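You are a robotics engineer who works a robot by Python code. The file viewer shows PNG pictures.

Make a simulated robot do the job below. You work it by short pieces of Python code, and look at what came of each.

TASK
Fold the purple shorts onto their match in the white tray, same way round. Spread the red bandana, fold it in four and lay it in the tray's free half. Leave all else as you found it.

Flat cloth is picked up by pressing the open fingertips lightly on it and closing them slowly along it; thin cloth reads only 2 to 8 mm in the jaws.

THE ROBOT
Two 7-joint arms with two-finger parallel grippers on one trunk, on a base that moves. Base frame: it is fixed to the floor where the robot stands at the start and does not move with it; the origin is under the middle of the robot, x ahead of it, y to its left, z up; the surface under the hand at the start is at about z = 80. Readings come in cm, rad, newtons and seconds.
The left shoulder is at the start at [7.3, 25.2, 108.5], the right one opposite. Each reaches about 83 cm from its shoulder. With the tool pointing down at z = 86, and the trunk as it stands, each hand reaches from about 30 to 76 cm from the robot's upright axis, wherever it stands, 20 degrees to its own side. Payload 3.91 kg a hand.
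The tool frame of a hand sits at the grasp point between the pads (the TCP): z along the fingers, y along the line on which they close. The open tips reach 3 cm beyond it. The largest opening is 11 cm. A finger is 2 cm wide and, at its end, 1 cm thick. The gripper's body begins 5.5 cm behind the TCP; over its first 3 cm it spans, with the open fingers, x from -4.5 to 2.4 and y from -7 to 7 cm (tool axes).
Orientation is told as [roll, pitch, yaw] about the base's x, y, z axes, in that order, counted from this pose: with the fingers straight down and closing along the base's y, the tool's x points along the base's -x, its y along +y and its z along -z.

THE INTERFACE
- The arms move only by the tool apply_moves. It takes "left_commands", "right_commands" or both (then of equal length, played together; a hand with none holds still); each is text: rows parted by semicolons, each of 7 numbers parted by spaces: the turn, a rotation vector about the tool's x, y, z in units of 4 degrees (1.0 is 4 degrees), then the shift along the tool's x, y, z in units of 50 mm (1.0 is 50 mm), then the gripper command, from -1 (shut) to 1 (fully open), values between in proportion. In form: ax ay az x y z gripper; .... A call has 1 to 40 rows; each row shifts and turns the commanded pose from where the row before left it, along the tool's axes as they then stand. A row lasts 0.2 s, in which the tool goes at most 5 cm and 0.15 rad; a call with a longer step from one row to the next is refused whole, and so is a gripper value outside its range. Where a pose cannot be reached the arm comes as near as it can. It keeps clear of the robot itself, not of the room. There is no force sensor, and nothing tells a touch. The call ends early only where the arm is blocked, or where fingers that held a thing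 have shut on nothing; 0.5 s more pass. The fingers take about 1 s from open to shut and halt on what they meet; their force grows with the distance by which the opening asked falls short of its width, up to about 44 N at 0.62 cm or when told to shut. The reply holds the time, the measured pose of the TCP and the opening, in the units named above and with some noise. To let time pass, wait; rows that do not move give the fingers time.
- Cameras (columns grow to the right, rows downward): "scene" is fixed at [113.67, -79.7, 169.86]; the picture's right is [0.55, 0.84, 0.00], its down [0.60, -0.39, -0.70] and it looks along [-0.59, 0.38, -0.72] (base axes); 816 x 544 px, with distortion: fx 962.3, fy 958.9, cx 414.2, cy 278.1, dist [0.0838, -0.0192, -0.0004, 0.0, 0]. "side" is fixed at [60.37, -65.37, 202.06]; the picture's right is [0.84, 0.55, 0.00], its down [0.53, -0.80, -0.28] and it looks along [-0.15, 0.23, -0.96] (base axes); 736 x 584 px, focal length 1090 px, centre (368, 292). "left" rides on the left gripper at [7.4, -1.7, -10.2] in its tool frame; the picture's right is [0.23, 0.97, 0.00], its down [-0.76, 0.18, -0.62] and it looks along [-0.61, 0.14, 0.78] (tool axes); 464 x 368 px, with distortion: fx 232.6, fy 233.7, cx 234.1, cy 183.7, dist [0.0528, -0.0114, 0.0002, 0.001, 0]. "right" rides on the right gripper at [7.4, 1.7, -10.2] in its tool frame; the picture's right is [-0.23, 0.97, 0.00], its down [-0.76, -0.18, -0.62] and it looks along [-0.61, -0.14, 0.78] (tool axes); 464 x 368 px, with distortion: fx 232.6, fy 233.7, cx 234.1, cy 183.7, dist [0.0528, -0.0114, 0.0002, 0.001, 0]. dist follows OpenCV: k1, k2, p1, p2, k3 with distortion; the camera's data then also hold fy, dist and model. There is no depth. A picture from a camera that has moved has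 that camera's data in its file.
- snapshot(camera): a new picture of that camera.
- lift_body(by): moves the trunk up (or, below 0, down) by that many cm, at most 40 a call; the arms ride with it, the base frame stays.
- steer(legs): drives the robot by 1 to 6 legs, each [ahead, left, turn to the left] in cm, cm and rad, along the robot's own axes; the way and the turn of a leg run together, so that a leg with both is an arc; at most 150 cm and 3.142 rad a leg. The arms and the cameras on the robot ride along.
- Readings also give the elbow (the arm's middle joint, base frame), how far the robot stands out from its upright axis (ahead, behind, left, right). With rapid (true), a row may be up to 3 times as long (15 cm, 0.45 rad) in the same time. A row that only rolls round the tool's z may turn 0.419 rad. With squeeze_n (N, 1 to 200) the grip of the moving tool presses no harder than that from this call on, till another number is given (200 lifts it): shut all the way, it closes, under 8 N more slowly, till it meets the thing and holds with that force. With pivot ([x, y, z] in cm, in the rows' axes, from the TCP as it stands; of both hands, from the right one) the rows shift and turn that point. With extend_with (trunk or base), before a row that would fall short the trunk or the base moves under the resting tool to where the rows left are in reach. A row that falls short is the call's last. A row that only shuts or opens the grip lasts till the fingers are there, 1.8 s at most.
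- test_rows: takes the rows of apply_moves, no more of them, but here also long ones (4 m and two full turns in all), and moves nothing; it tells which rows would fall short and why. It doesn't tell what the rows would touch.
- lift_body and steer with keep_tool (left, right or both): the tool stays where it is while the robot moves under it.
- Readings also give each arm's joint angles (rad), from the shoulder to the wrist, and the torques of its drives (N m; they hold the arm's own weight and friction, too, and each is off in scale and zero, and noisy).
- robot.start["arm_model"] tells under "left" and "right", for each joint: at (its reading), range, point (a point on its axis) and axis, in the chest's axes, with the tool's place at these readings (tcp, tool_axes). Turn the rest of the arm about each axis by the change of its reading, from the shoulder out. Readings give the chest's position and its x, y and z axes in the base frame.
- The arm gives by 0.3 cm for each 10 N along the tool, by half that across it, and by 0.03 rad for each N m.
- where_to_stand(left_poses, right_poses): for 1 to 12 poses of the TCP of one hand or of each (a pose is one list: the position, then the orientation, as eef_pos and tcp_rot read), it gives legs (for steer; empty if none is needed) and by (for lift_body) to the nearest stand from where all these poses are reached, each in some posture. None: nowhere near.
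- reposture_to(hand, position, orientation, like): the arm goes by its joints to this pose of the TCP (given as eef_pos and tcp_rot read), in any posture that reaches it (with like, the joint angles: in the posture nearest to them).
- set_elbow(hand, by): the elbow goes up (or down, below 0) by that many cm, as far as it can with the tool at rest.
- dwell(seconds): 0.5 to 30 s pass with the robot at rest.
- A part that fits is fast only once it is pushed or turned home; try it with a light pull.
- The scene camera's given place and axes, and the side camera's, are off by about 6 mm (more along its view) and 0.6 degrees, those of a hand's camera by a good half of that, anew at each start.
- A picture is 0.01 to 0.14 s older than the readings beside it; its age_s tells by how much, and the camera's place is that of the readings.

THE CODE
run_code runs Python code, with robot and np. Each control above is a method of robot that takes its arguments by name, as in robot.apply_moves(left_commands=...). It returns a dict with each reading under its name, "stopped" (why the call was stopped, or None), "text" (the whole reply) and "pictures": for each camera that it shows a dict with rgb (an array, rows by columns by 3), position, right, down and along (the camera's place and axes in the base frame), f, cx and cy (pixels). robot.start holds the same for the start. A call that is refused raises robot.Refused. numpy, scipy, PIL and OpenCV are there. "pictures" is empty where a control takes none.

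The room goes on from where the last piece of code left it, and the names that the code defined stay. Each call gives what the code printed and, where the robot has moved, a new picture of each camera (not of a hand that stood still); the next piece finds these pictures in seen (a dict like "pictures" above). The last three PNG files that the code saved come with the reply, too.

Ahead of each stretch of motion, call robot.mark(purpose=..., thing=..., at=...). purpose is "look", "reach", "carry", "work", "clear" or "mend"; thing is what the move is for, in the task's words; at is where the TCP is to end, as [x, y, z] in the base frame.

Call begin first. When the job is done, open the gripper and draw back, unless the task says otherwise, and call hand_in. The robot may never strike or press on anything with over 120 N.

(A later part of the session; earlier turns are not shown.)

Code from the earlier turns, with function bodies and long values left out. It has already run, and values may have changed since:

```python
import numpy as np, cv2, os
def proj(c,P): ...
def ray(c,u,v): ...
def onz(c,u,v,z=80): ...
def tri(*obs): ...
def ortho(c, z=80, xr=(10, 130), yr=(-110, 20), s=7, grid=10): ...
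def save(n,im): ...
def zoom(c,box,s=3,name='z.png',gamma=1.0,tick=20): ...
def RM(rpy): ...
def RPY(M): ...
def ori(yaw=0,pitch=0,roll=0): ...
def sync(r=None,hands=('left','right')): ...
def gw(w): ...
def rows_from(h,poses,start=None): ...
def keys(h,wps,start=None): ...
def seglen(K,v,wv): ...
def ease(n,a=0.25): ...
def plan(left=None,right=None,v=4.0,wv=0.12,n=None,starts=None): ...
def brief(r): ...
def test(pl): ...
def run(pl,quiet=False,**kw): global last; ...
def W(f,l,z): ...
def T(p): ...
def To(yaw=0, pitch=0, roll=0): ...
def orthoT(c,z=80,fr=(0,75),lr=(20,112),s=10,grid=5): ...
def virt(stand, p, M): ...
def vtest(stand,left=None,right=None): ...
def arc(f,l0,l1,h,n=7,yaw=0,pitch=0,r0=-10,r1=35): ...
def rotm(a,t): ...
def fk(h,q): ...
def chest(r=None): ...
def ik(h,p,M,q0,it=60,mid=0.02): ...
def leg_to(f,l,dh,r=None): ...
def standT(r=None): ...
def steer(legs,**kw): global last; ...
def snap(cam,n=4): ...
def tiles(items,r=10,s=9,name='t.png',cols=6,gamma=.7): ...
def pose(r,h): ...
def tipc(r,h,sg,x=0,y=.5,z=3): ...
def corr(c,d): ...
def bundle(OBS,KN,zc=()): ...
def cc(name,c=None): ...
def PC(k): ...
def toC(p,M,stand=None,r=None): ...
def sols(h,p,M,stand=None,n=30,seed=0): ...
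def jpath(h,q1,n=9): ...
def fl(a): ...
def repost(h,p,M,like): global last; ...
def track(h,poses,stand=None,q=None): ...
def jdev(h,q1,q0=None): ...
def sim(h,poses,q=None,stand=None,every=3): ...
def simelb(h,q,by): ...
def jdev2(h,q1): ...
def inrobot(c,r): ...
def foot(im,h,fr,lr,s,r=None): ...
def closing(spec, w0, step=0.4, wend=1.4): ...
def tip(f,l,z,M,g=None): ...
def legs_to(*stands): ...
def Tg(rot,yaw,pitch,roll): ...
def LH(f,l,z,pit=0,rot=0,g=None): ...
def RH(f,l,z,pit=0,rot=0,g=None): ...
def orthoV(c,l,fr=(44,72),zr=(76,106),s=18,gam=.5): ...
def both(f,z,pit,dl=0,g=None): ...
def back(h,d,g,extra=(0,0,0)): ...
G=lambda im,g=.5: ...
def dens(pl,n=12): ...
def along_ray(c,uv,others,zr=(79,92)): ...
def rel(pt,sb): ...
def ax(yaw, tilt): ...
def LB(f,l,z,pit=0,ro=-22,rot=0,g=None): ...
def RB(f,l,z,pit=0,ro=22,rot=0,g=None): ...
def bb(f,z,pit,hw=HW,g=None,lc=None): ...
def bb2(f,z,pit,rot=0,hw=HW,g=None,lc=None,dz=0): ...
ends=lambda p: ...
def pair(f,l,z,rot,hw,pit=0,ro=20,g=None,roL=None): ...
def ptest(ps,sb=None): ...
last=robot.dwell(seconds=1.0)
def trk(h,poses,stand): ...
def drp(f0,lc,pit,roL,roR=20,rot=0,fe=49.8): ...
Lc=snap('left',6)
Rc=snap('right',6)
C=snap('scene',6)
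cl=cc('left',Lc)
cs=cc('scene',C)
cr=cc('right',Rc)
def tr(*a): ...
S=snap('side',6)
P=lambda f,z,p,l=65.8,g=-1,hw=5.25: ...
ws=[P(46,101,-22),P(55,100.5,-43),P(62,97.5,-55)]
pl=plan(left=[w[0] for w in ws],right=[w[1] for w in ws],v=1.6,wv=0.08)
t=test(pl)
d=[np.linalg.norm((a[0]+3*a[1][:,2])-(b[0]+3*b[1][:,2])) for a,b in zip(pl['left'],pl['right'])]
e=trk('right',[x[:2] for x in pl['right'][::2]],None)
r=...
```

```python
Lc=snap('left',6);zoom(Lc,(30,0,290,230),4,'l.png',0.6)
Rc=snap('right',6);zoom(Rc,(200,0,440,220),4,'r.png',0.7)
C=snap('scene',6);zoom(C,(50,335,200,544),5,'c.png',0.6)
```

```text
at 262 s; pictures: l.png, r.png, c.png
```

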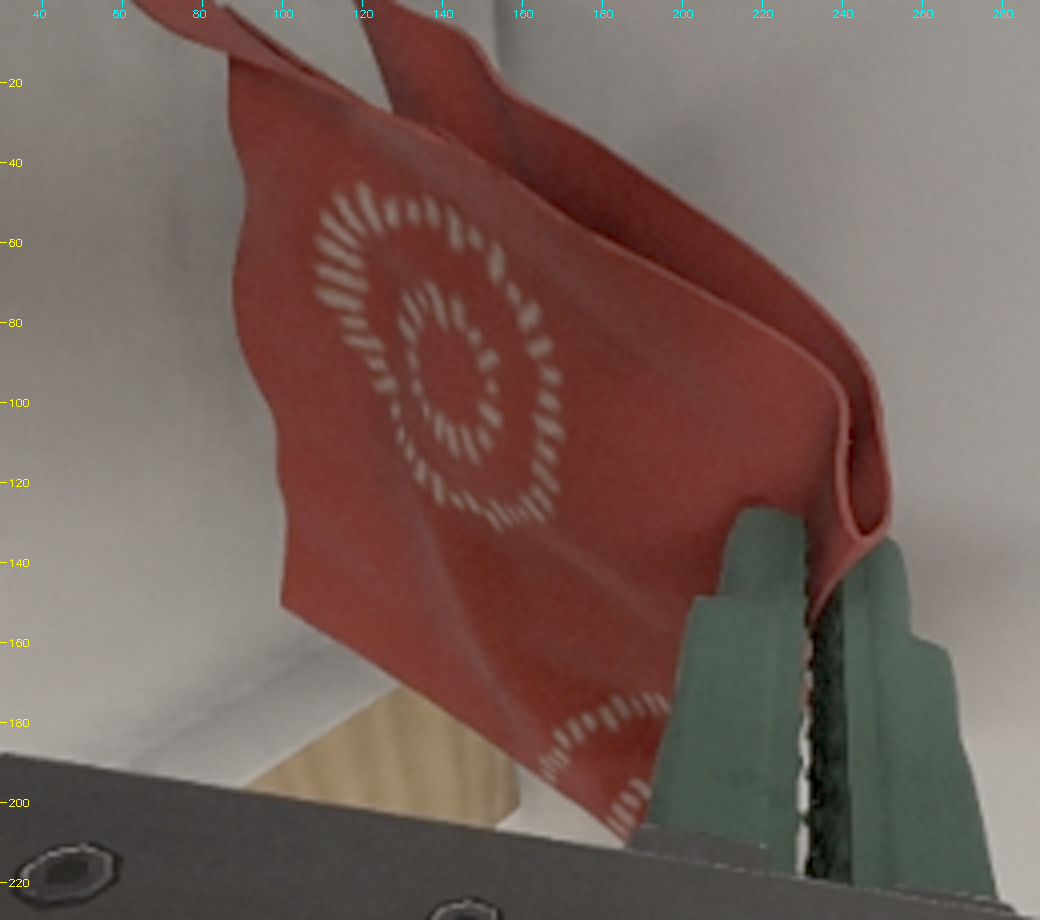

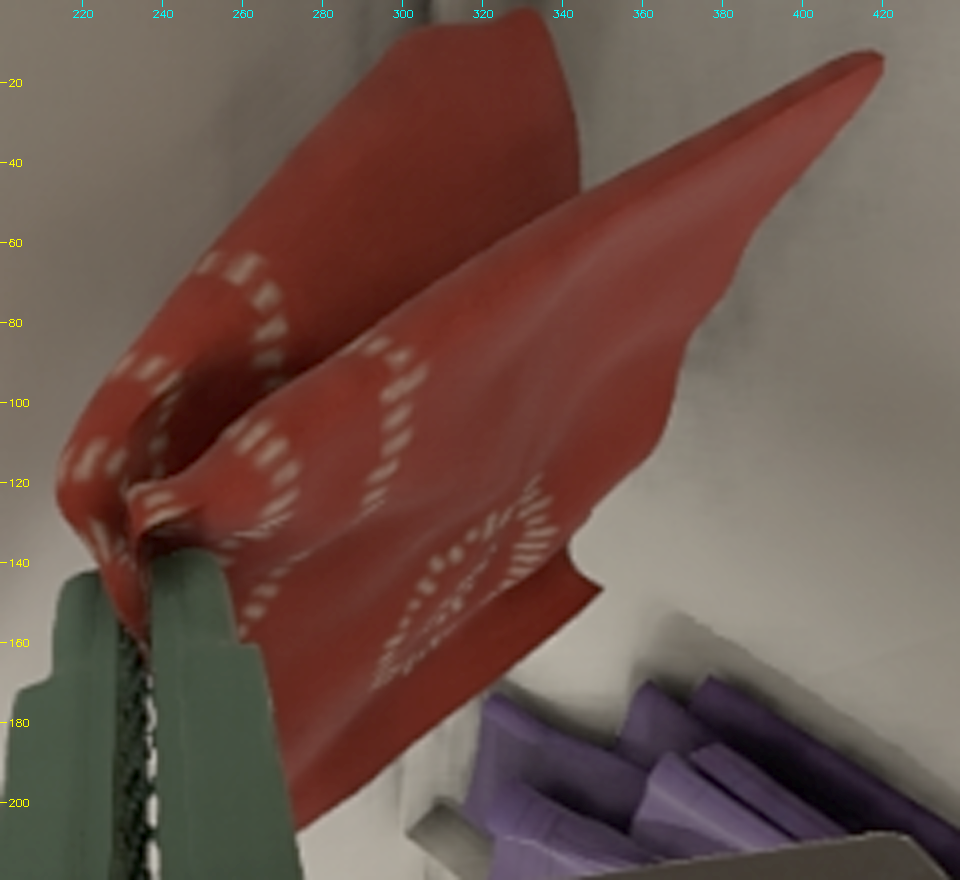

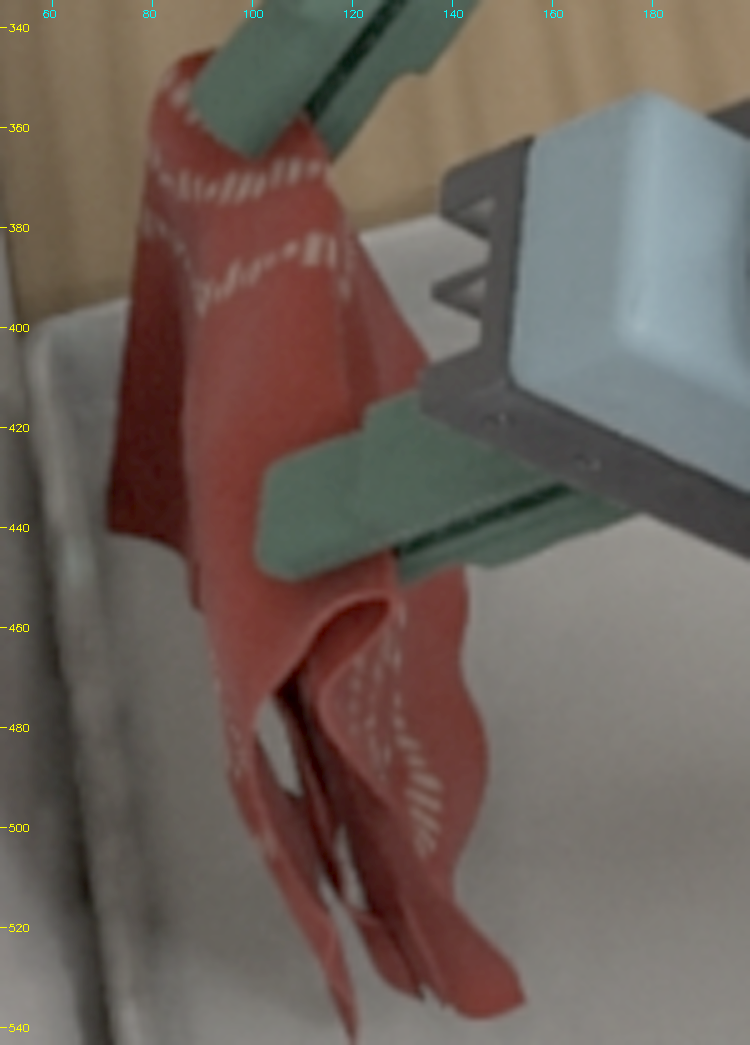

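```python
cl=cc('left',Lc);cs=cc('scene',C);cr=cc('right',Rc)
tr((cr,350,147),(cs,154.5,535))
tr((cl,100,151),(cr,420,15))
tr((cr,299,9),(cs,71,440))
tr((cl,85,1),(cs,134.5,535))
tr((cl,88,75),(cs,147,487))
tr((cr,364,109),(cs,147,487))
ws=[P(63.3,96.7,-57),P(61.0,94.8,-56),P(57.0,92.2,-53),P(53.5,88,-50),P(50.8,84.2,-46),P(49.6,81.9,-43)]
pl=plan(left=[w[0] for w in ws],right=[w[1] for w in ws],v=1.0,wv=0.06)
t=test(pl);print(len(pl['left']))
print(trk('right',[x[:2] for x in pl['right'][::2]],None),trk('left',[x[:2] for x in pl['left'][::2]],None))
# clearances at the end pose
for h in('left','right'):
    p,M,_=pl[h][-1]
    pts={'cam':(7.4,-1.7 if h=='left' else 1.7,-10.2)}
    for sx in(-4.5,2.4):
        for sy in(-7,7):
            for sz in(-5.5,-8.5): pts[(sx,sy,sz)]=(sx,sy,sz)
    for sy in (-1.2,1.2):
        for sx in(-1,1):
            for sz in (3,-2,-5.5): pts[('f',sx,sy,sz)]=(sx,sy,sz)
    print(h,[(k,T(p+M@np.array(v)).round(1).tolist()) for k,v in pts.items() if (p+M@np.array(v))[2]<88])
```

```text
[61.4 72.8 83.8] [0.14 0.14]
[59.6 58.8 83.8] [0.3 0.3]
[67.7 59.2 85.5] [0.36 0.36]
[63.2 71.4 82.4] [0.22 0.22]
[61.1 66.9 83.3] [0.23 0.23]
[61.2 67.  83.9] [0.16 0.16]
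every row is in reach
27
(np.float64(0.0), np.float64(2.4), np.float64(2.31)) (np.float64(0.0), np.float64(0.09), np.float64(-0.13))
left [('cam', [41.6, 82.5, 88.0]), ((-4.5, -7, -5.5), [38.0, 69.7, 84.1]), ((-4.5, -7, -8.5), [36.1, 70.8, 86.2]), ((2.4, -7, -5.5), [39.6, 76.2, 82.4]), ((2.4, -7, -8.5), [37.7, 77.2, 84.4]), (('f', -1, -1.2, 3), [48.5, 70.1, 81.3]), (('f', -1, -1.2, -2), [45.3, 71.8, 84.8]), (('f', -1, -1.2, -5.5), [43.0, 73.0, 87.2]), (('f', 1, -1.2, 3), [49.0, 72.0, 80.8]), (('f', 1, -1.2, -2), [45.8, 73.7, 84.3]), (('f', 1, -1.2, -5.5), [43.5, 74.9, 86.7]), (('f', -1, 1.2, 3), [50.2, 70.1, 83.0]), (('f', -1, 1.2, -2), [47.0, 71.8, 86.4]), (('f', 1, 1.2, 3), [50.7, 72.0, 82.5]), (('f', 1, 1.2, -2), [47.5, 73.7, 85.9])]
right [('cam', [41.6, 49.1, 88.0]), ((-4.5, 7, -5.5), [38.0, 61.9, 84.1]), ((-4.5, 7, -8.5), [36.1, 60.8, 86.2]), ((2.4, 7, -5.5), [39.6, 55.4, 82.4]), ((2.4, 7, -8.5), [37.7, 54.4, 84.4]), (('f', -1, -1.2, 3), [50.2, 61.5, 83.0]), (('f', -1, -1.2, -2), [47.0, 59.8, 86.4]), (('f', 1, -1.2, 3), [50.7, 59.6, 82.5]), (('f', 1, -1.2, -2), [47.5, 57.9, 85.9]), (('f', -1, 1.2, 3), [48.5, 61.5, 81.3]), (('f', -1, 1.2, -2), [45.3, 59.8, 84.8]), (('f', -1, 1.2, -5.5), [43.0, 58.6, 87.2]), (('f', 1, 1.2, 3), [49.0, 59.6, 80.8]), (('f', 1, 1.2, -2), [45.8, 57.9, 84.3]), (('f', 1, 1.2, -5.5), [43.5, 56.7, 86.7])]
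at 262 s; pictures: scene, side
```

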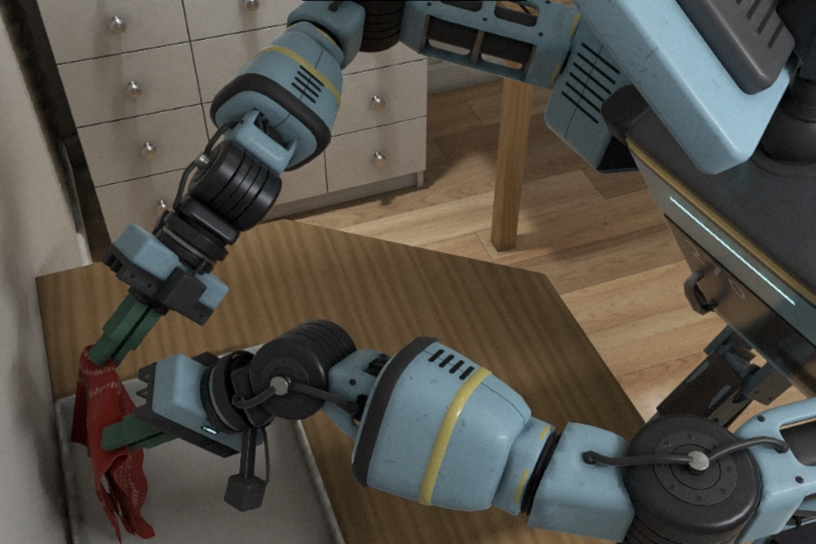

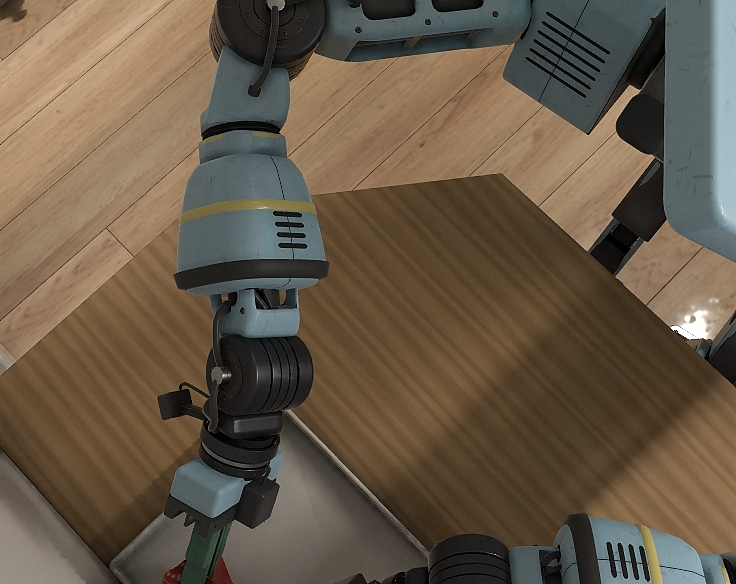

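```python
robot.mark(purpose='carry',thing='red bandana',at=list(map(float,W(54,65.6,92))))
ws=[P(63.9,96.0,-60),P(62.6,94.4,-59,l=65.7),P(58.6,92.7,-57,l=65.6),P(55.6,90.3,-54,l=65.6)]
pl=plan(left=[w[0] for w in ws],right=[w[1] for w in ws],v=1.0,wv=0.06)
t=test(pl);print(len(pl['left']))
e=trk('right',[x[:2] for x in pl['right'][::2]],None),trk('left',[x[:2] for x in pl['left'][::1]],None);print(e)
if 'every row' in t['text'] and e[0][0]<.5 and e[1][0]<.5:
    r=run(pl)
    print(T(tipc(last,'left',0)).round(2),T(tipc(last,'right',0)).round(2))
    Lc=snap('left',6);zoom(Lc,(30,0,290,230),4,'l.png',0.6)
    Rc=snap('right',6);zoom(Rc,(200,0,440,220),4,'r.png',0.7)
    C=snap('scene',6);zoom(C,(50,370,250,544),5,'c.png',0.6)
```

```text
every row is in reach
16
((np.float64(0.0), np.float64(2.4), np.float64(2.32)), (np.float64(0.0), np.float64(0.04), np.float64(-0.13)))
t 265.5 stopped: None base [75.11, -0.57, -1.625] chest [74.87, -6.28, 109.3]
  left [59.23, -67.03, 91.96] [ 55.8 -11.3 151.5] w 0.36 err [0.01 0.07 0.  ] q [1.967, 0.066, -1.543, 1.283, 0.674, -0.826, -0.372] elb [97.1, -42.51, 103.62]
  right [46.98, -64.46, 92.0] [-55.7 -11.8   4.7] w 0.34 err [0.04 0.03 0.04] q [-0.84, 2.225, 1.143, 1.85, 0.635, -0.628, -0.075] elb [23.51, -27.2, 111.31]
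[55.54 70.85 90.31] [55.56 60.4  90.34]
at 266 s; pictures: scene, right, left, side, l.png, r.png, c.png
```

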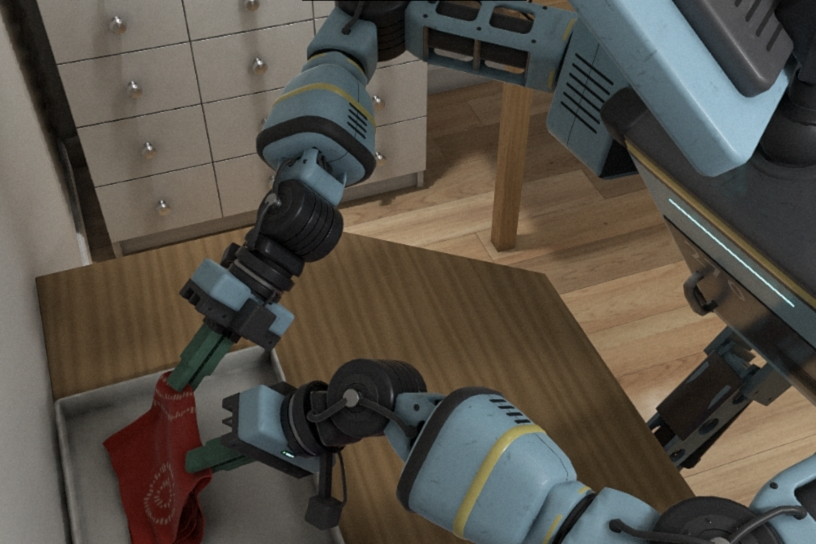

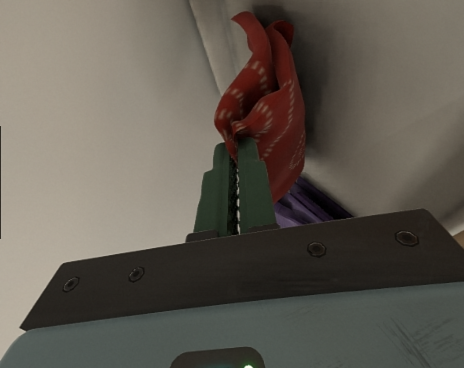

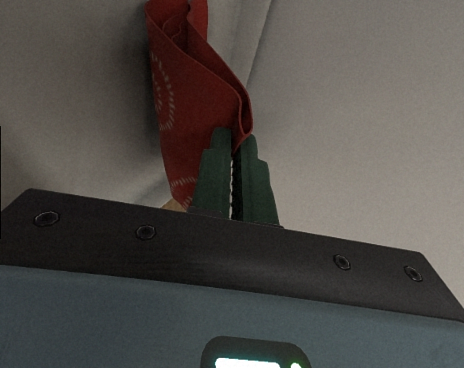

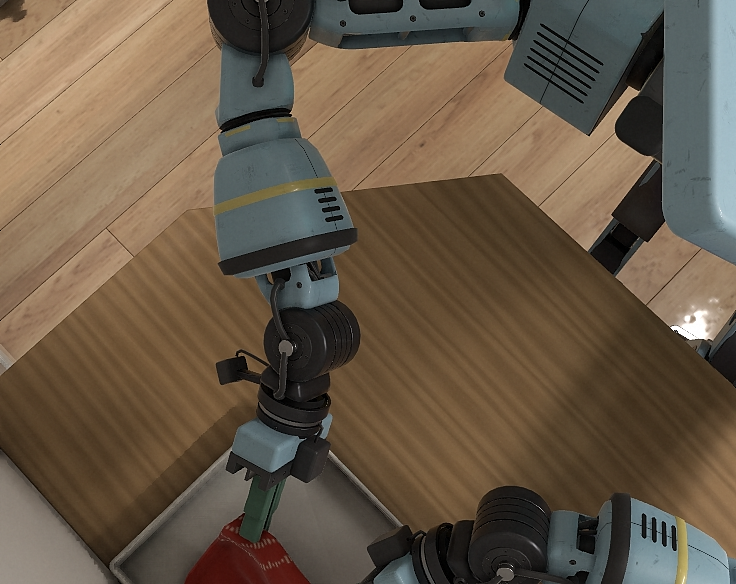

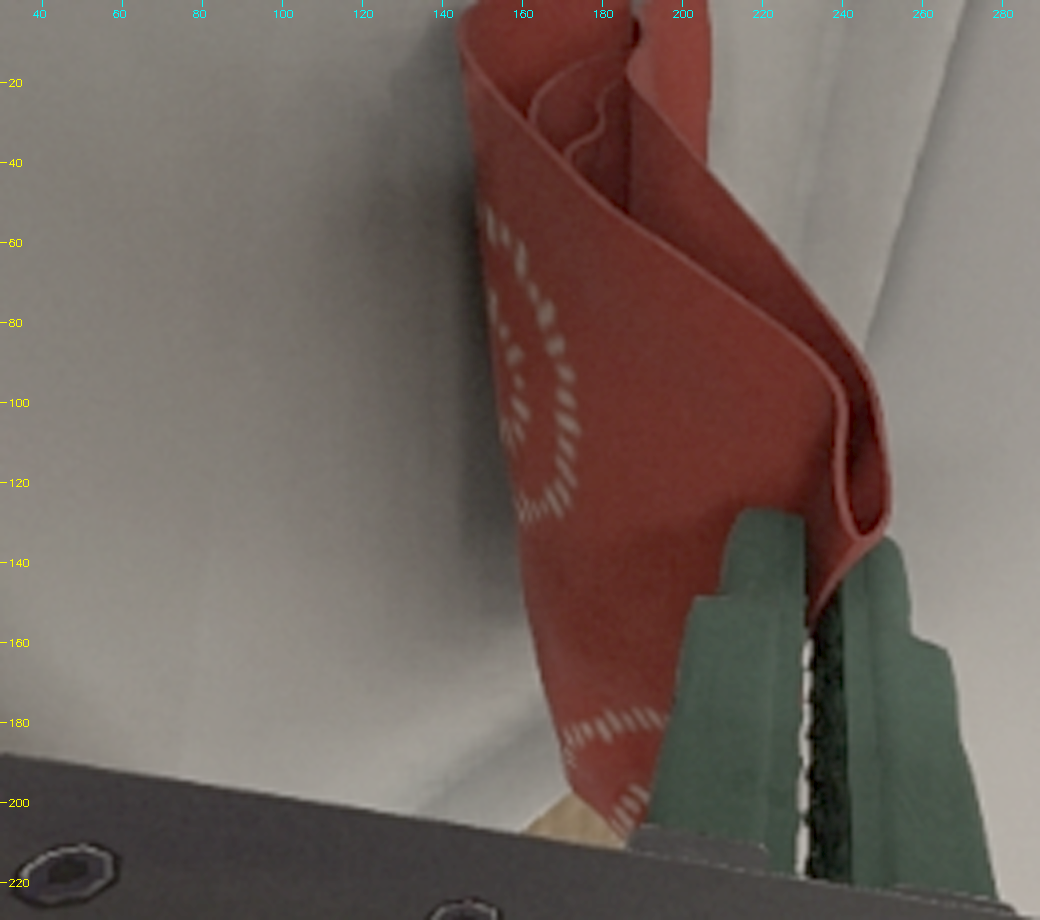

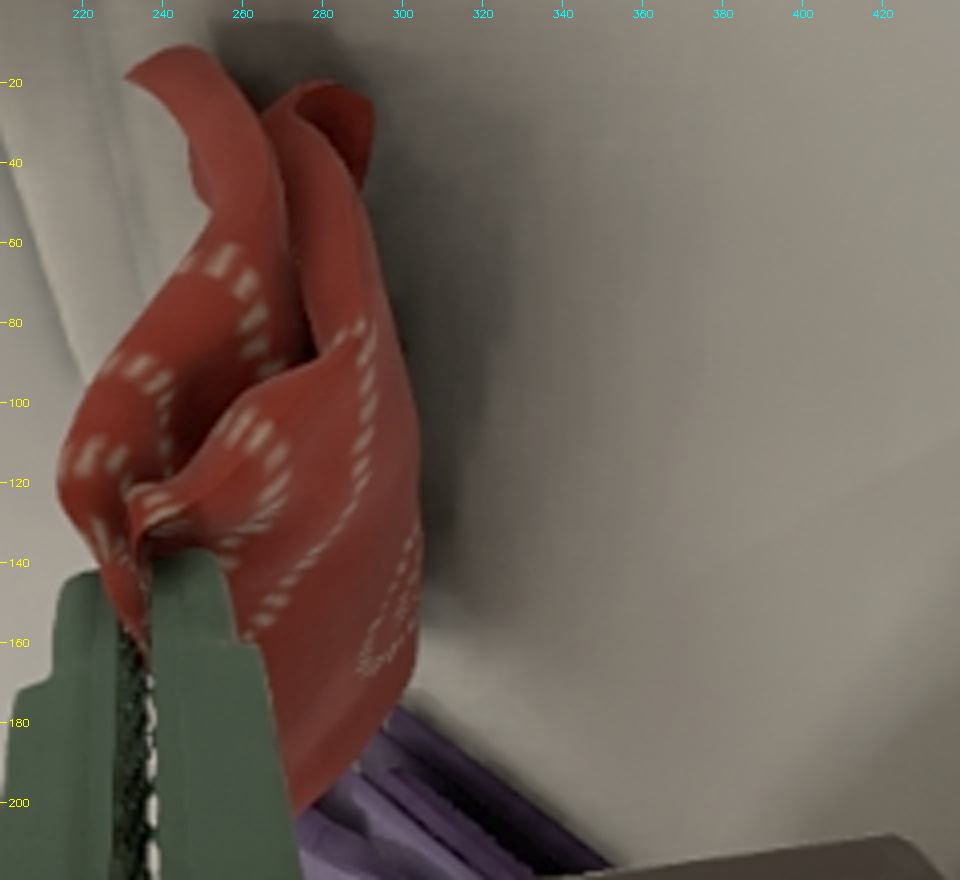

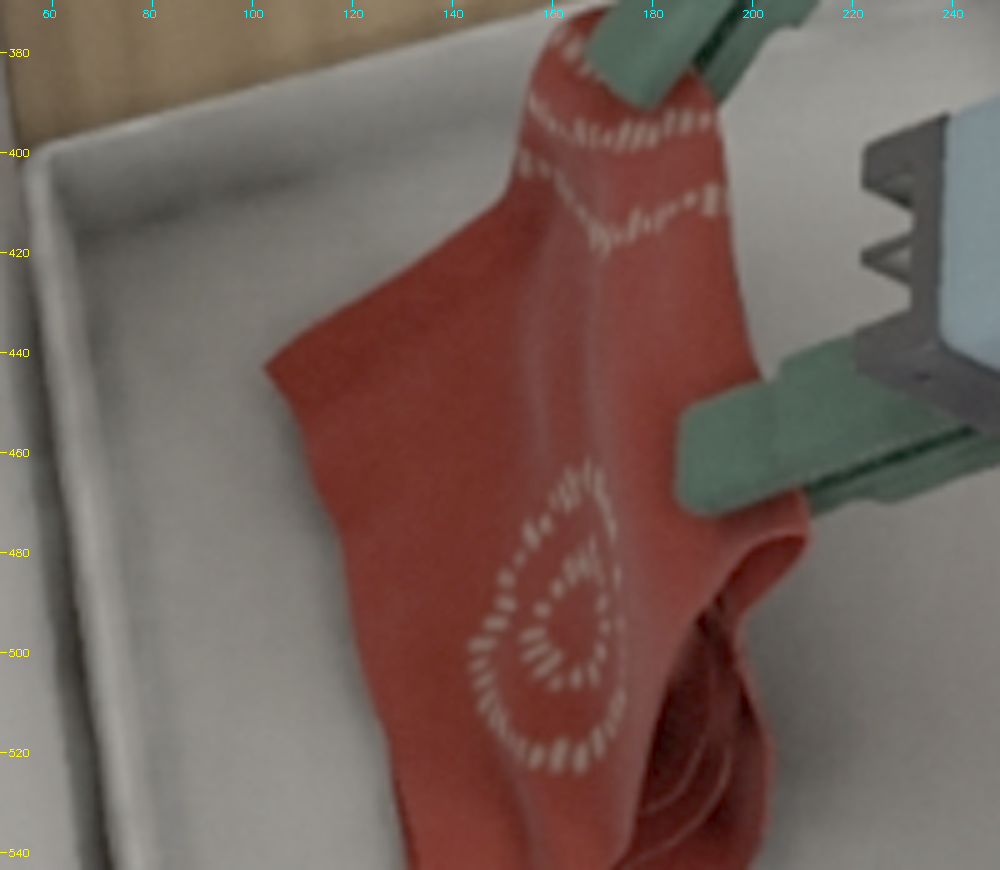

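```python
cl=cc('left',Lc);cs=cc('scene',C);cr=cc('right',Rc)
zoom(Rc,(220,0,330,110),9,'r.png',0.5)
for uv in[(293,24),(289,45),(280,20),(274,26),(231,19),(246,11),(248,43)]:
    print(uv,[T(onz(cr,*uv,z)).round(1) for z in(80.1,81,82,83)])
tr((cr,231,19),(cs,102.5,443))
for uv in[(207,5),(145,10),(180,14)]:
    print(uv,[T(onz(cl,*uv,z)).round(1) for z in(80.1,81,82)])
for uv in[(102.5,443),(118,478),(131,540),(204,525),(190,543)]:
    print(uv,[T(onz(cs,*uv,z)).round(1) for z in(80.1,81,82)])
print(T(cr['position']),T(cl['position']))
```

```text
(293, 24) [array([60.4, 58.9, 80.1]), array([59.5, 58.3, 81. ]), array([58.6, 57.6, 82. ]), array([57.7, 56.9, 83. ])]
(289, 45) [array([60.8, 60.6, 80.1]), array([59.9, 59.9, 81. ]), array([59. , 59.1, 82. ]), array([58. , 58.3, 83. ])]
(280, 20) [array([61.7, 58.9, 80.1]), array([60.8, 58.3, 81. ]), array([59.8, 57.6, 82. ]), array([58.8, 56.9, 83. ])]
(274, 26) [array([62.4, 59.5, 80.1]), array([61.5, 58.8, 81. ]), array([60.4, 58.1, 82. ]), array([59.4, 57.4, 83. ])]
(231, 19) [array([68.4, 60.2, 80.1]), array([67. , 59.5, 81. ]), array([65.6, 58.7, 82. ]), array([64.1, 58. , 83. ])]
(246, 11) [array([65.8, 59.1, 80.1]), array([64.7, 58.4, 81. ]), array([63.4, 57.7, 82. ]), array([62.1, 57. , 83. ])]
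(248, 43) [array([66.3, 61.9, 80.1]), array([65.1, 61.1, 81. ]), array([63.8, 60.2, 82. ]), array([62.4, 59.3, 83. ])]
[64.8 58.4 82.4] [0.15 0.15]
(207, 5) [array([63.7, 72.2, 80.1]), array([62.7, 72.8, 81. ]), array([61.5, 73.5, 82. ])]
(145, 10) [array([57.7, 73. , 80.1]), array([57. , 73.5, 81. ]), array([56.3, 74.1, 82. ])]
(180, 14) [array([60.8, 72.2, 80.1]), array([59.9, 72.8, 81. ]), array([59. , 73.4, 82. ])]
(102.5, 443) [array([64.9, 56.8, 80.1]), array([64.8, 57.5, 81. ]), array([64.7, 58.3, 82. ])]
(118, 478) [array([64. , 62.1, 80.1]), array([63.9, 62.7, 81. ]), array([63.8, 63.5, 82. ])]
(131, 540) [array([63.9, 70.2, 80.1]), array([63.8, 70.7, 81. ]), array([63.7, 71.4, 82. ])]
(204, 525) [array([56.5, 71.2, 80.1]), array([56.5, 71.8, 81. ]), array([56.5, 72.4, 82. ])]
(190, 543) [array([58.3, 72.7, 80.1]), array([58.2, 73.3, 81. ]), array([58.2, 73.9, 82. ])]
[46.90792824 48.78752339 94.80544825] [46.79401566 81.66532546 94.86384914]
at 266 s; pictures: r.png
```

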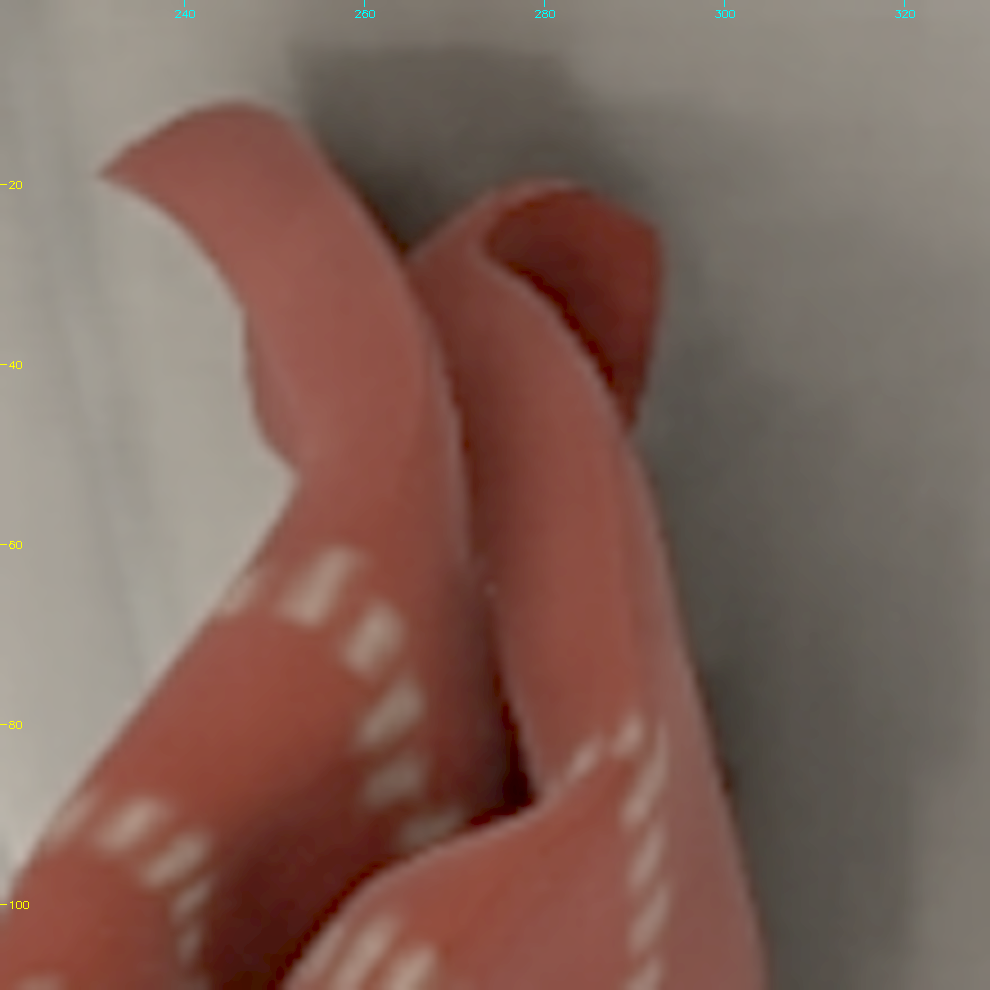

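```python
def P2(f,zl,zr,p,l=65.6,g=-1,hw=5.25,df=0):
    return LB(f-df,l+hw,zl,p,-20,0,g),RB(f+df,l-hw,zr,p,20,0,g)
ws=[P2(54.0,91.0,91.5,-46),P2(52.4,90.8,91.5,-37)]
pl=plan(left=[w[0] for w in ws],right=[w[1] for w in ws],v=0.9,wv=0.06)
t=test(pl);print(len(pl['left']))
e=trk('right',[x[:2] for x in pl['right'][::1]],None),trk('left',[x[:2] for x in pl['left'][::1]],None);print(e)
def look3():
    global Lc,Rc,C,cl,cs,cr
    print(T(tipc(last,'left',0)).round(2),T(tipc(last,'right',0)).round(2))
    Lc=snap('left',6);zoom(Lc,(110,0,350,220),4,'l.png',0.6)
    Rc=snap('right',6);zoom(Rc,(130,0,370,220),4,'r.png',0.6)
    C=snap('scene',6);zoom(C,(70,370,300,544),5,'c.png',0.6)
    cl=cc('left',Lc);cs=cc('scene',C);cr=cc('right',Rc)
if 'every row' in t['text'] and e[0][0]<.5 and e[1][0]<.5:
    robot.mark(purpose='mend',thing='red bandana',at=list(map(float,W(51,65.6,93.5))))
    r=run(pl);look3()
```

```text
every row is in reach
7
((np.float64(0.0), np.float64(2.31), np.float64(2.3)), (np.float64(0.0), np.float64(0.05), np.float64(0.03)))
t 267.3 stopped: None base [75.12, -0.57, -1.625] chest [74.86, -6.26, 109.46]
  left [59.74, -64.47, 93.11] [ 38.8 -15.8 155.5] w 0.36 err [-0.02  0.07  0.06] q [2.032, 0.047, -1.487, 1.237, 1.091, -0.995, -0.55] elb [96.5, -42.71, 106.09]
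  right [47.52, -61.97, 93.84] [-38.9 -15.7   0.5] w 0.34 err [ 0.03 -0.04  0.09] q [-0.641, 2.265, 1.037, 1.819, 1.281, -0.682, -0.412] elb [24.42, -27.08, 115.91]
[52.34 70.81 90.86] [52.44 60.39 91.59]
at 268 s; pictures: scene, right, left, side, l.png, r.png, c.png
```

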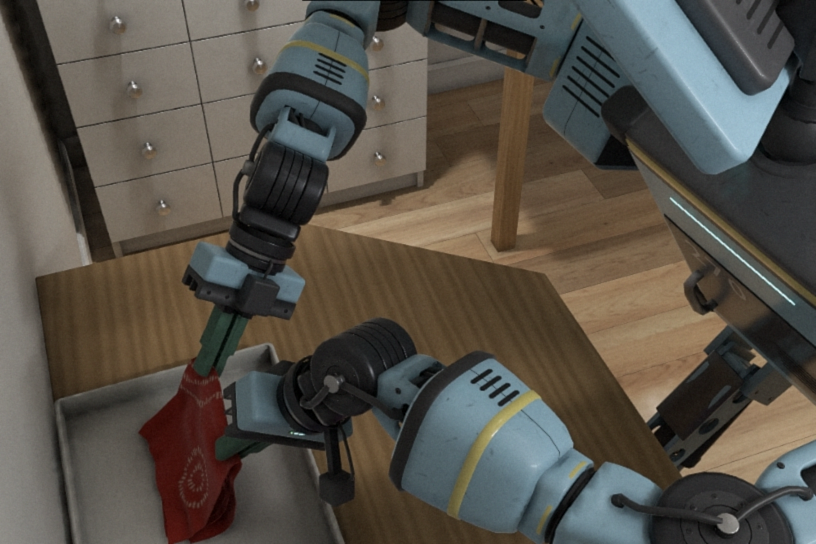

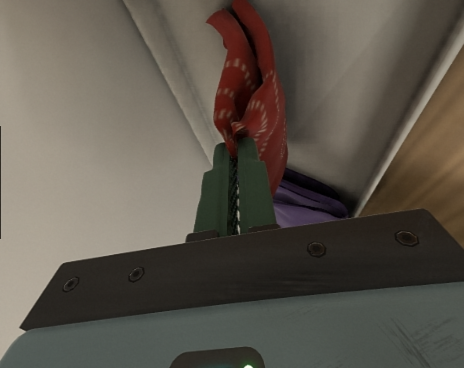

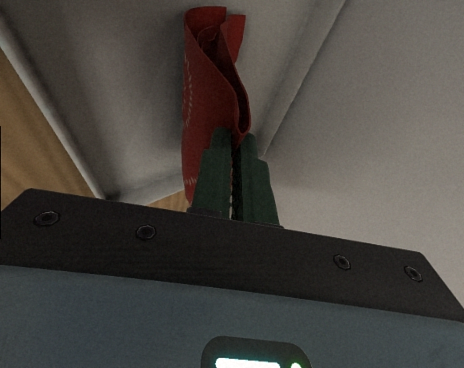

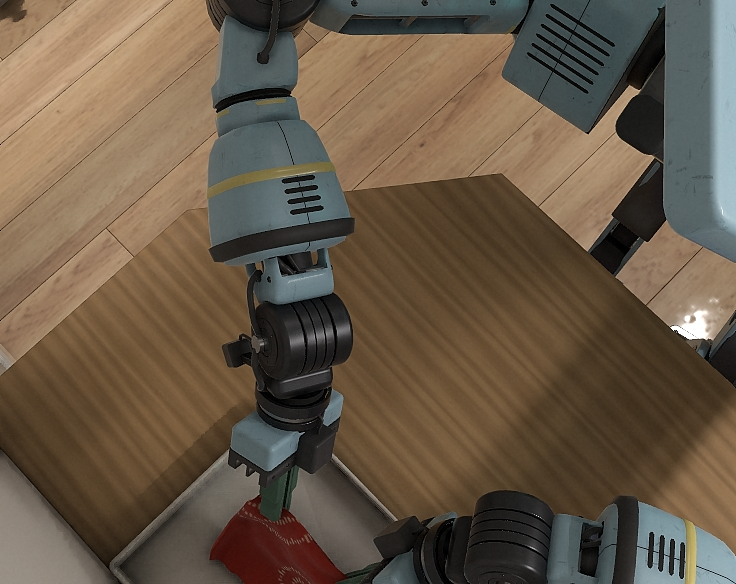

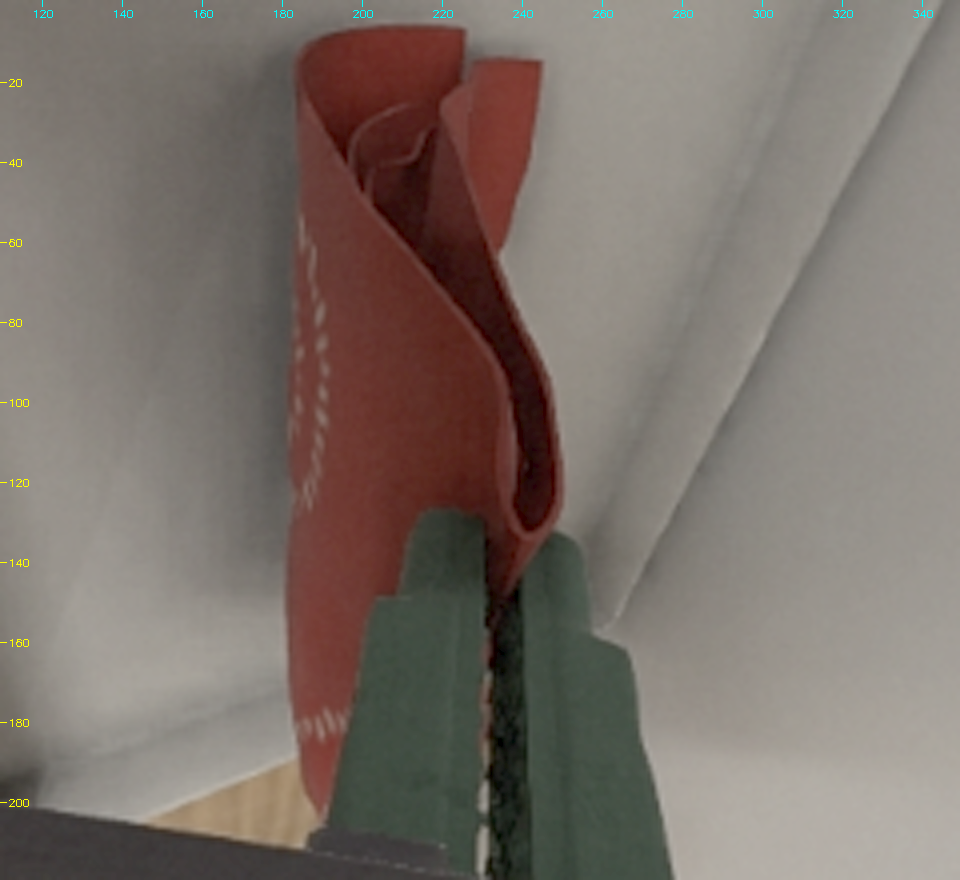

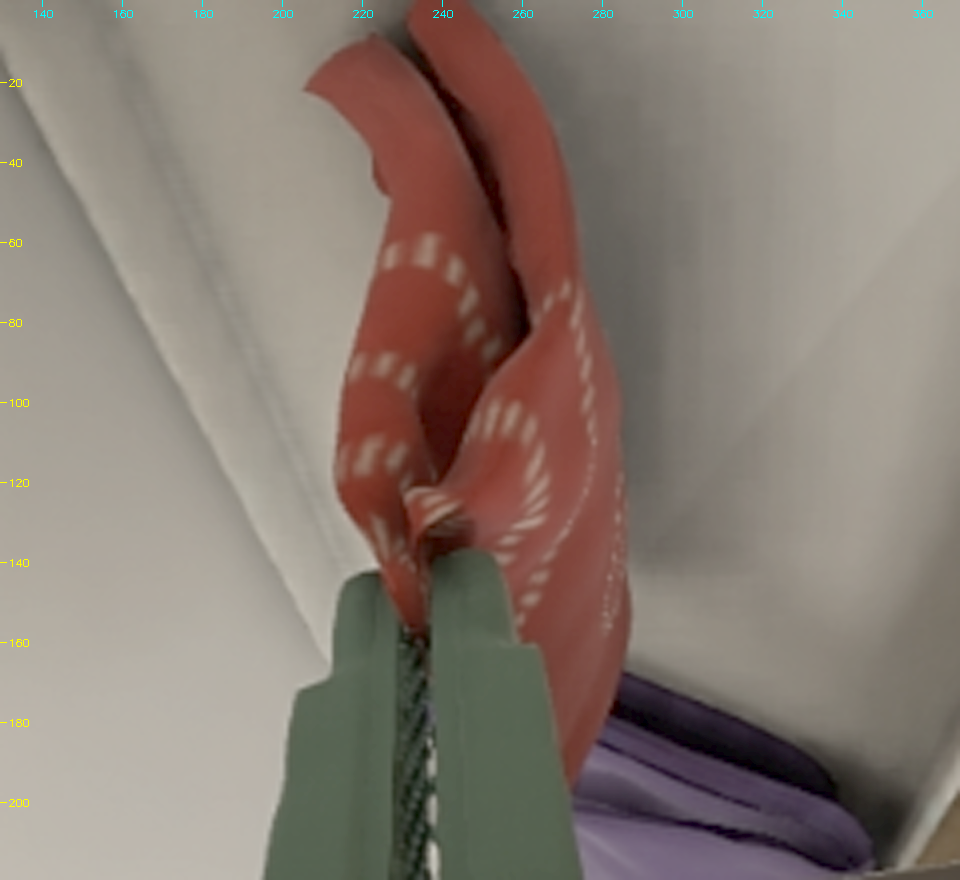

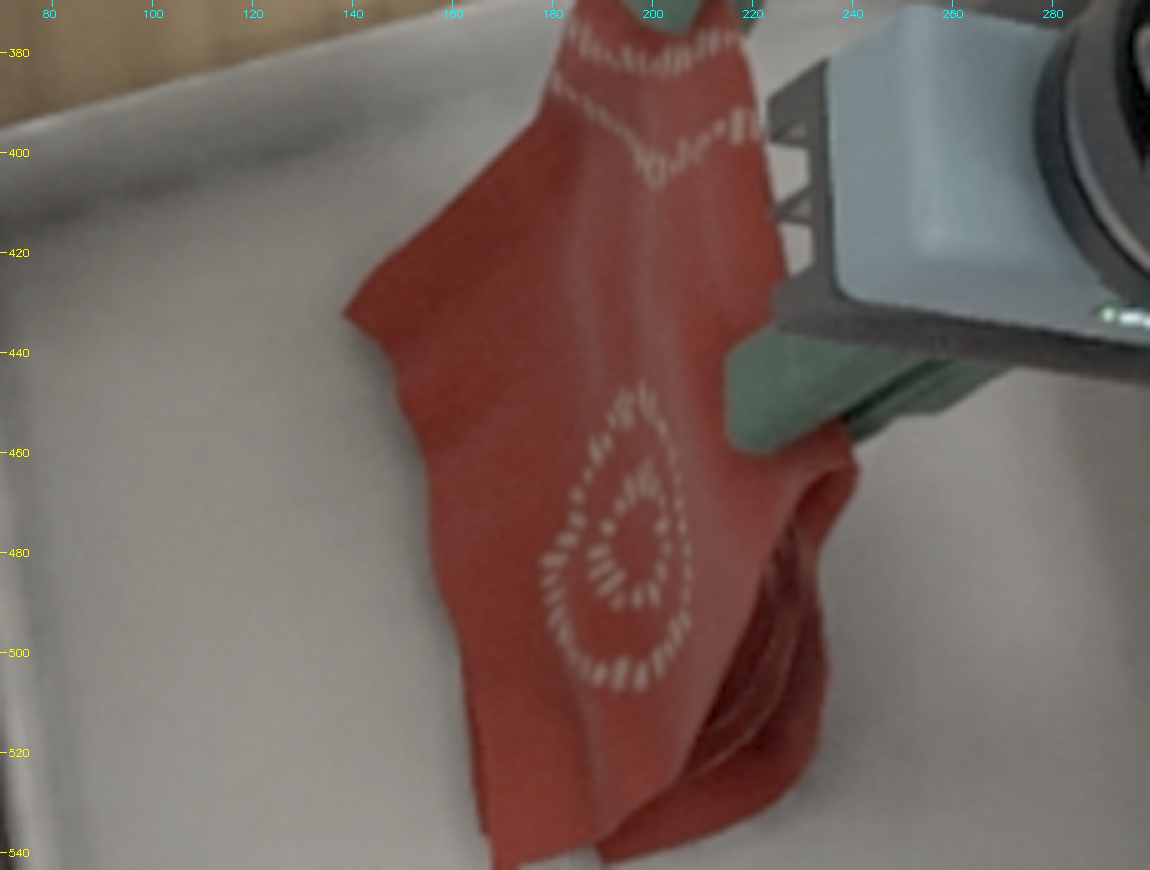

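```python
tr((cl,226,7),(cs,190,542.5))
tr((cl,245,15),(cs,168,544))
tr((cr,205,22),(cs,138.5,432.5))
for uv in[(232,5),(240,0)]:
    print(uv,[T(onz(cr,*uv,z)).round(1) for z in(80.1,81,82)])
for uv in[(226,7),(245,15),(184,15),(212,26)]:
    print(uv,[T(onz(cl,*uv,z)).round(1) for z in(80.1,81,82)])
for uv in[(155,470),(163,510)]:
    print(uv,[T(onz(cs,*uv,z)).round(1) for z in(80.1,81,82)])
# finger outline from the left camera: finger thickness
p,M=pose(last,'left')
def ontool(c,u,v,x):
    a=onz(c,u,v,c['position'][2]-10)-c['position'];o=M.T@(c['position']-p);d=M.T@a;s=(x-o[0])/d[0];return (o+s*d).round(2)
for uv in[(213,128),(230,130),(209,148),(203,149),(191,203),(230,205),(240,150),(257,158),(267,163),(278,220),(241,218)]:
    print(uv,ontool(cl,*uv,1.0))
# rim position from the hand cameras
save('a.png',G(orthoT(cl,83.2,(38,72),(48,84),22,grid=2),0.7))
save('b.png',G(orthoT(cr,83.2,(38,72),(48,84),22,grid=2),0.7))
```

```text
[58.3 72.5 79.7] [0.03 0.03]
[60.4 71.8 79.7] [0.01 0.01]
[61.  58.3 82.2] [0.2 0.2]
(232, 5) [array([59.7, 57.9, 80.1]), array([59. , 57.5, 81. ]), array([58.2, 57. , 82. ])]
(240, 0) [array([58.8, 57.5, 80.1]), array([58.1, 57.1, 81. ]), array([57.4, 56.6, 82. ])]
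(226, 7) [array([58. , 72.7, 80.1]), array([57.3, 73.2, 81. ]), array([56.6, 73.7, 82. ])]
(245, 15) [array([60.1, 72. , 80.1]), array([59.3, 72.5, 81. ]), array([58.5, 73.1, 82. ])]
(184, 15) [array([54.4, 72.3, 80.1]), array([53.9, 72.8, 81. ]), array([53.4, 73.4, 82. ])]
(212, 26) [array([56.9, 71.4, 80.1]), array([56.3, 71.9, 81. ]), array([55.7, 72.5, 82. ])]
(155, 470) [array([60.1, 62.5, 80.1]), array([60. , 63.2, 81. ]), array([60. , 63.9, 82. ])]
(163, 510) [array([60.2, 67.8, 80.1]), array([60.1, 68.4, 81. ]), array([60.1, 69.1, 82. ])]
(213, 128) [ 1.   -1.36  2.45]
(230, 130) [ 1.   -0.38  2.66]
(209, 148) [ 1.   -1.4   0.21]
(203, 149) [ 1.   -1.67  0.  ]
(191, 203) [ 1.   -1.69 -3.77]
(230, 205) [ 1.   -0.28 -3.53]
(240, 150) [1.   0.18 0.63]
(257, 158) [1.   1.05 0.19]
(267, 163) [ 1.    1.55 -0.1 ]
(278, 220) [ 1.    1.55 -3.89]
(241, 218) [ 1.    0.13 -4.1 ]
at 268 s; pictures: a.png, b.png
```

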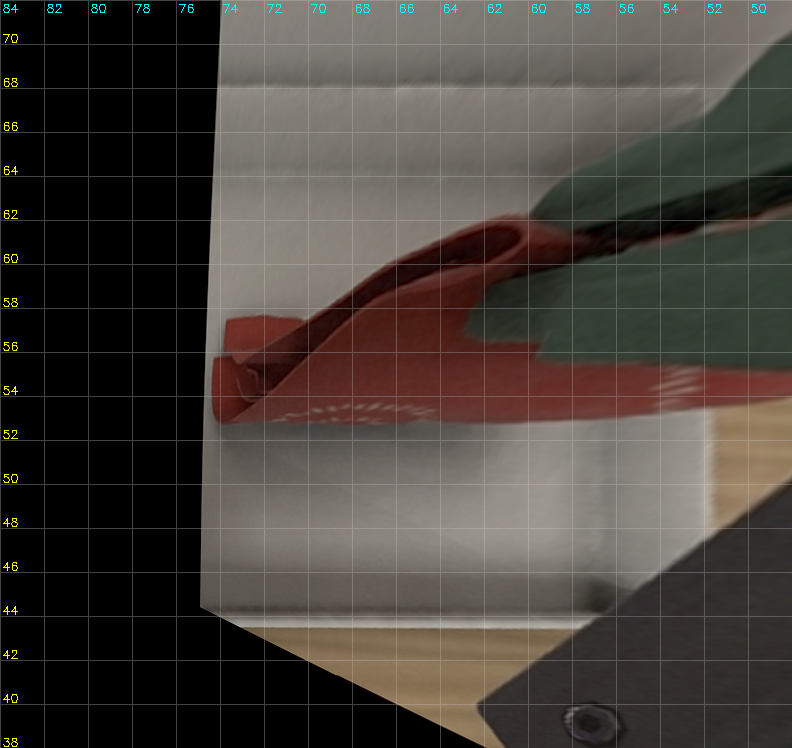

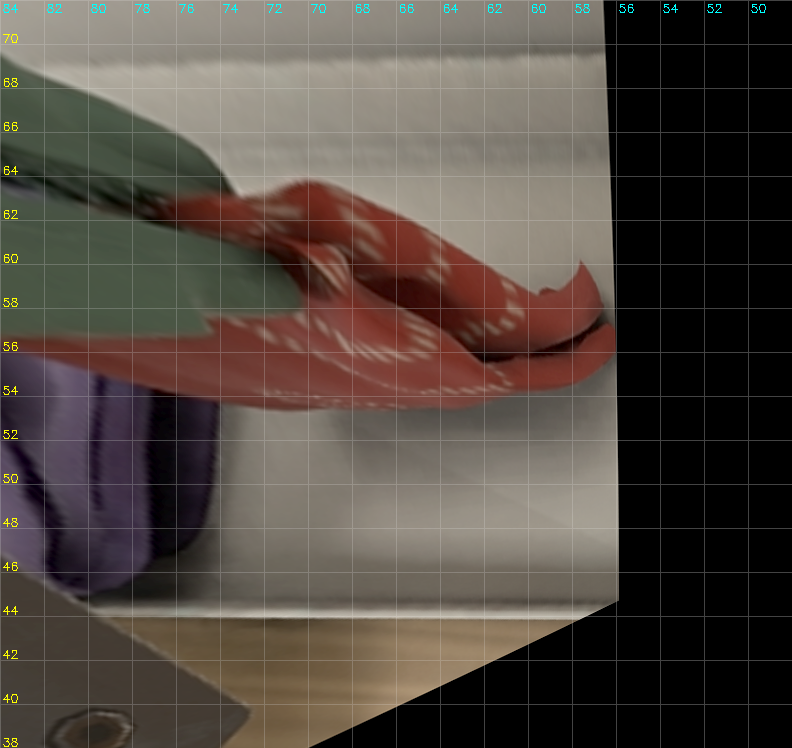

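```python
def P3(fl_,zl,fr_,zr,p,l=65.6,g=-1,d=10.48):
    hw=np.sqrt(d*d-(fl_-fr_)**2-(zl-zr)**2)/2;rot=np.degrees(np.arctan2(fr_-fl_,2*hw))
    return LB(fl_,l+hw,zl,p,-20,rot,g),RB(fr_,l-hw,zr,p,20,rot,g)
ws=[P3(56,94.8,56.2,95.1,-48),P3(61.3,96.7,62,96.7,-58),P3(64.2,96.2,65.3,96.2,-63),P3(64.2,94.3,65.3,94.3,-63),P3(62.7,93.1,63.5,93.2,-60),P3(59.3,92.0,59.5,92.6,-52),P3(56,90.5,55.6,91.6,-44)]
pl=plan(left=[w[0] for w in ws],right=[w[1] for w in ws],v=1.0,wv=0.06)
t=test(pl);print(len(pl['left']))
e=trk('right',[x[:2] for x in pl['right'][::1]],None),trk('left',[x[:2] for x in pl['left'][::1]],None);print(e)
track('left',[w[0][:2] for w in ws])
for a,b in zip(pl['left'],pl['right']): print(T(a[0]+3*a[1][:,2]).round(1),T(b[0]+3*b[1][:,2]).round(1))
```

```text
every row is in reach
32
((np.float64(0.0), np.float64(2.41), np.float64(2.3)), (np.float64(0.0), np.float64(0.03), np.float64(-0.17)))
   [53.9 71.8 96.7] [ 1.96  0.01 -1.33  1.2   0.83 -0.99 -0.59] err 0.00
   [58.8 71.7 98.2] [ 1.96 -0.08 -1.31  0.99  0.64 -0.84 -0.61] err 0.00
   [61.6 71.6 97.5] [ 1.95 -0.17 -1.32  0.8   0.53 -0.72 -0.57] err 0.00
   [61.6 71.6 95.6] [ 1.91 -0.17 -1.33  0.79  0.5  -0.69 -0.56] err 0.00
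   [60.2 71.7 94.5] [ 1.89 -0.12 -1.32  0.88  0.55 -0.74 -0.59] err 0.00
   [57.1 71.8 93.7] [ 1.89 -0.05 -1.3   1.03  0.72 -0.86 -0.67] err 0.00
   [54.1 71.9 92.5] [ 1.89 -0.01 -1.29  1.12  0.89 -0.96 -0.74] err 0.00
[52.6 70.9 91.1] [52.6 60.4 91.8]
[52.8 70.9 91.5] [52.9 60.4 92.1]
[53.2 70.9 92. ] [53.2 60.4 92.6]
[53.6 70.9 92.5] [53.6 60.4 93. ]
[54.1 70.8 93.1] [54.1 60.4 93.6]
[54.6 70.8 93.7] [54.7 60.4 94.1]
[55.3 70.8 94.3] [55.4 60.4 94.7]
[56.  70.8 94.8] [56.2 60.4 95.1]
[56.9 70.8 95.3] [57.1 60.4 95.5]
[57.8 70.8 95.7] [58.1 60.4 95.8]
[58.7 70.8 96.1] [59.1 60.4 96.2]
[59.7 70.8 96.4] [60.2 60.4 96.4]
[60.6 70.8 96.6] [61.2 60.4 96.6]
[61.5 70.8 96.7] [62.2 60.4 96.7]
[62.6 70.8 96.7] [63.5 60.4 96.7]
[63.6 70.8 96.5] [64.6 60.4 96.5]
[64.2 70.8 96.3] [65.3 60.4 96.3]
[64.2 70.8 95.5] [65.3 60.4 95.5]
[64.2 70.8 94.4] [65.3 60.4 94.4]
[63.8 70.8 93.7] [64.8 60.4 93.7]
[62.9 70.8 93.2] [63.7 60.4 93.2]
[62.  70.8 92.8] [62.7 60.4 93. ]
[61.2 70.8 92.6] [61.7 60.4 92.9]
[60.3 70.8 92.3] [60.7 60.4 92.8]
[59.5 70.8 92.1] [59.7 60.4 92.6]
[58.7 70.8 91.8] [58.8 60.4 92.5]
[58.1 70.8 91.5] [58.  60.4 92.3]
[57.5 70.8 91.2] [57.4 60.4 92.1]
[57.  70.8 91. ] [56.8 60.4 92. ]
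[56.6 70.8 90.8] [56.3 60.4 91.8]
[56.3 70.8 90.6] [55.9 60.4 91.7]
[56.  70.8 90.5] [55.6 60.4 91.6]
at 268 s; pictures: scene, side
```

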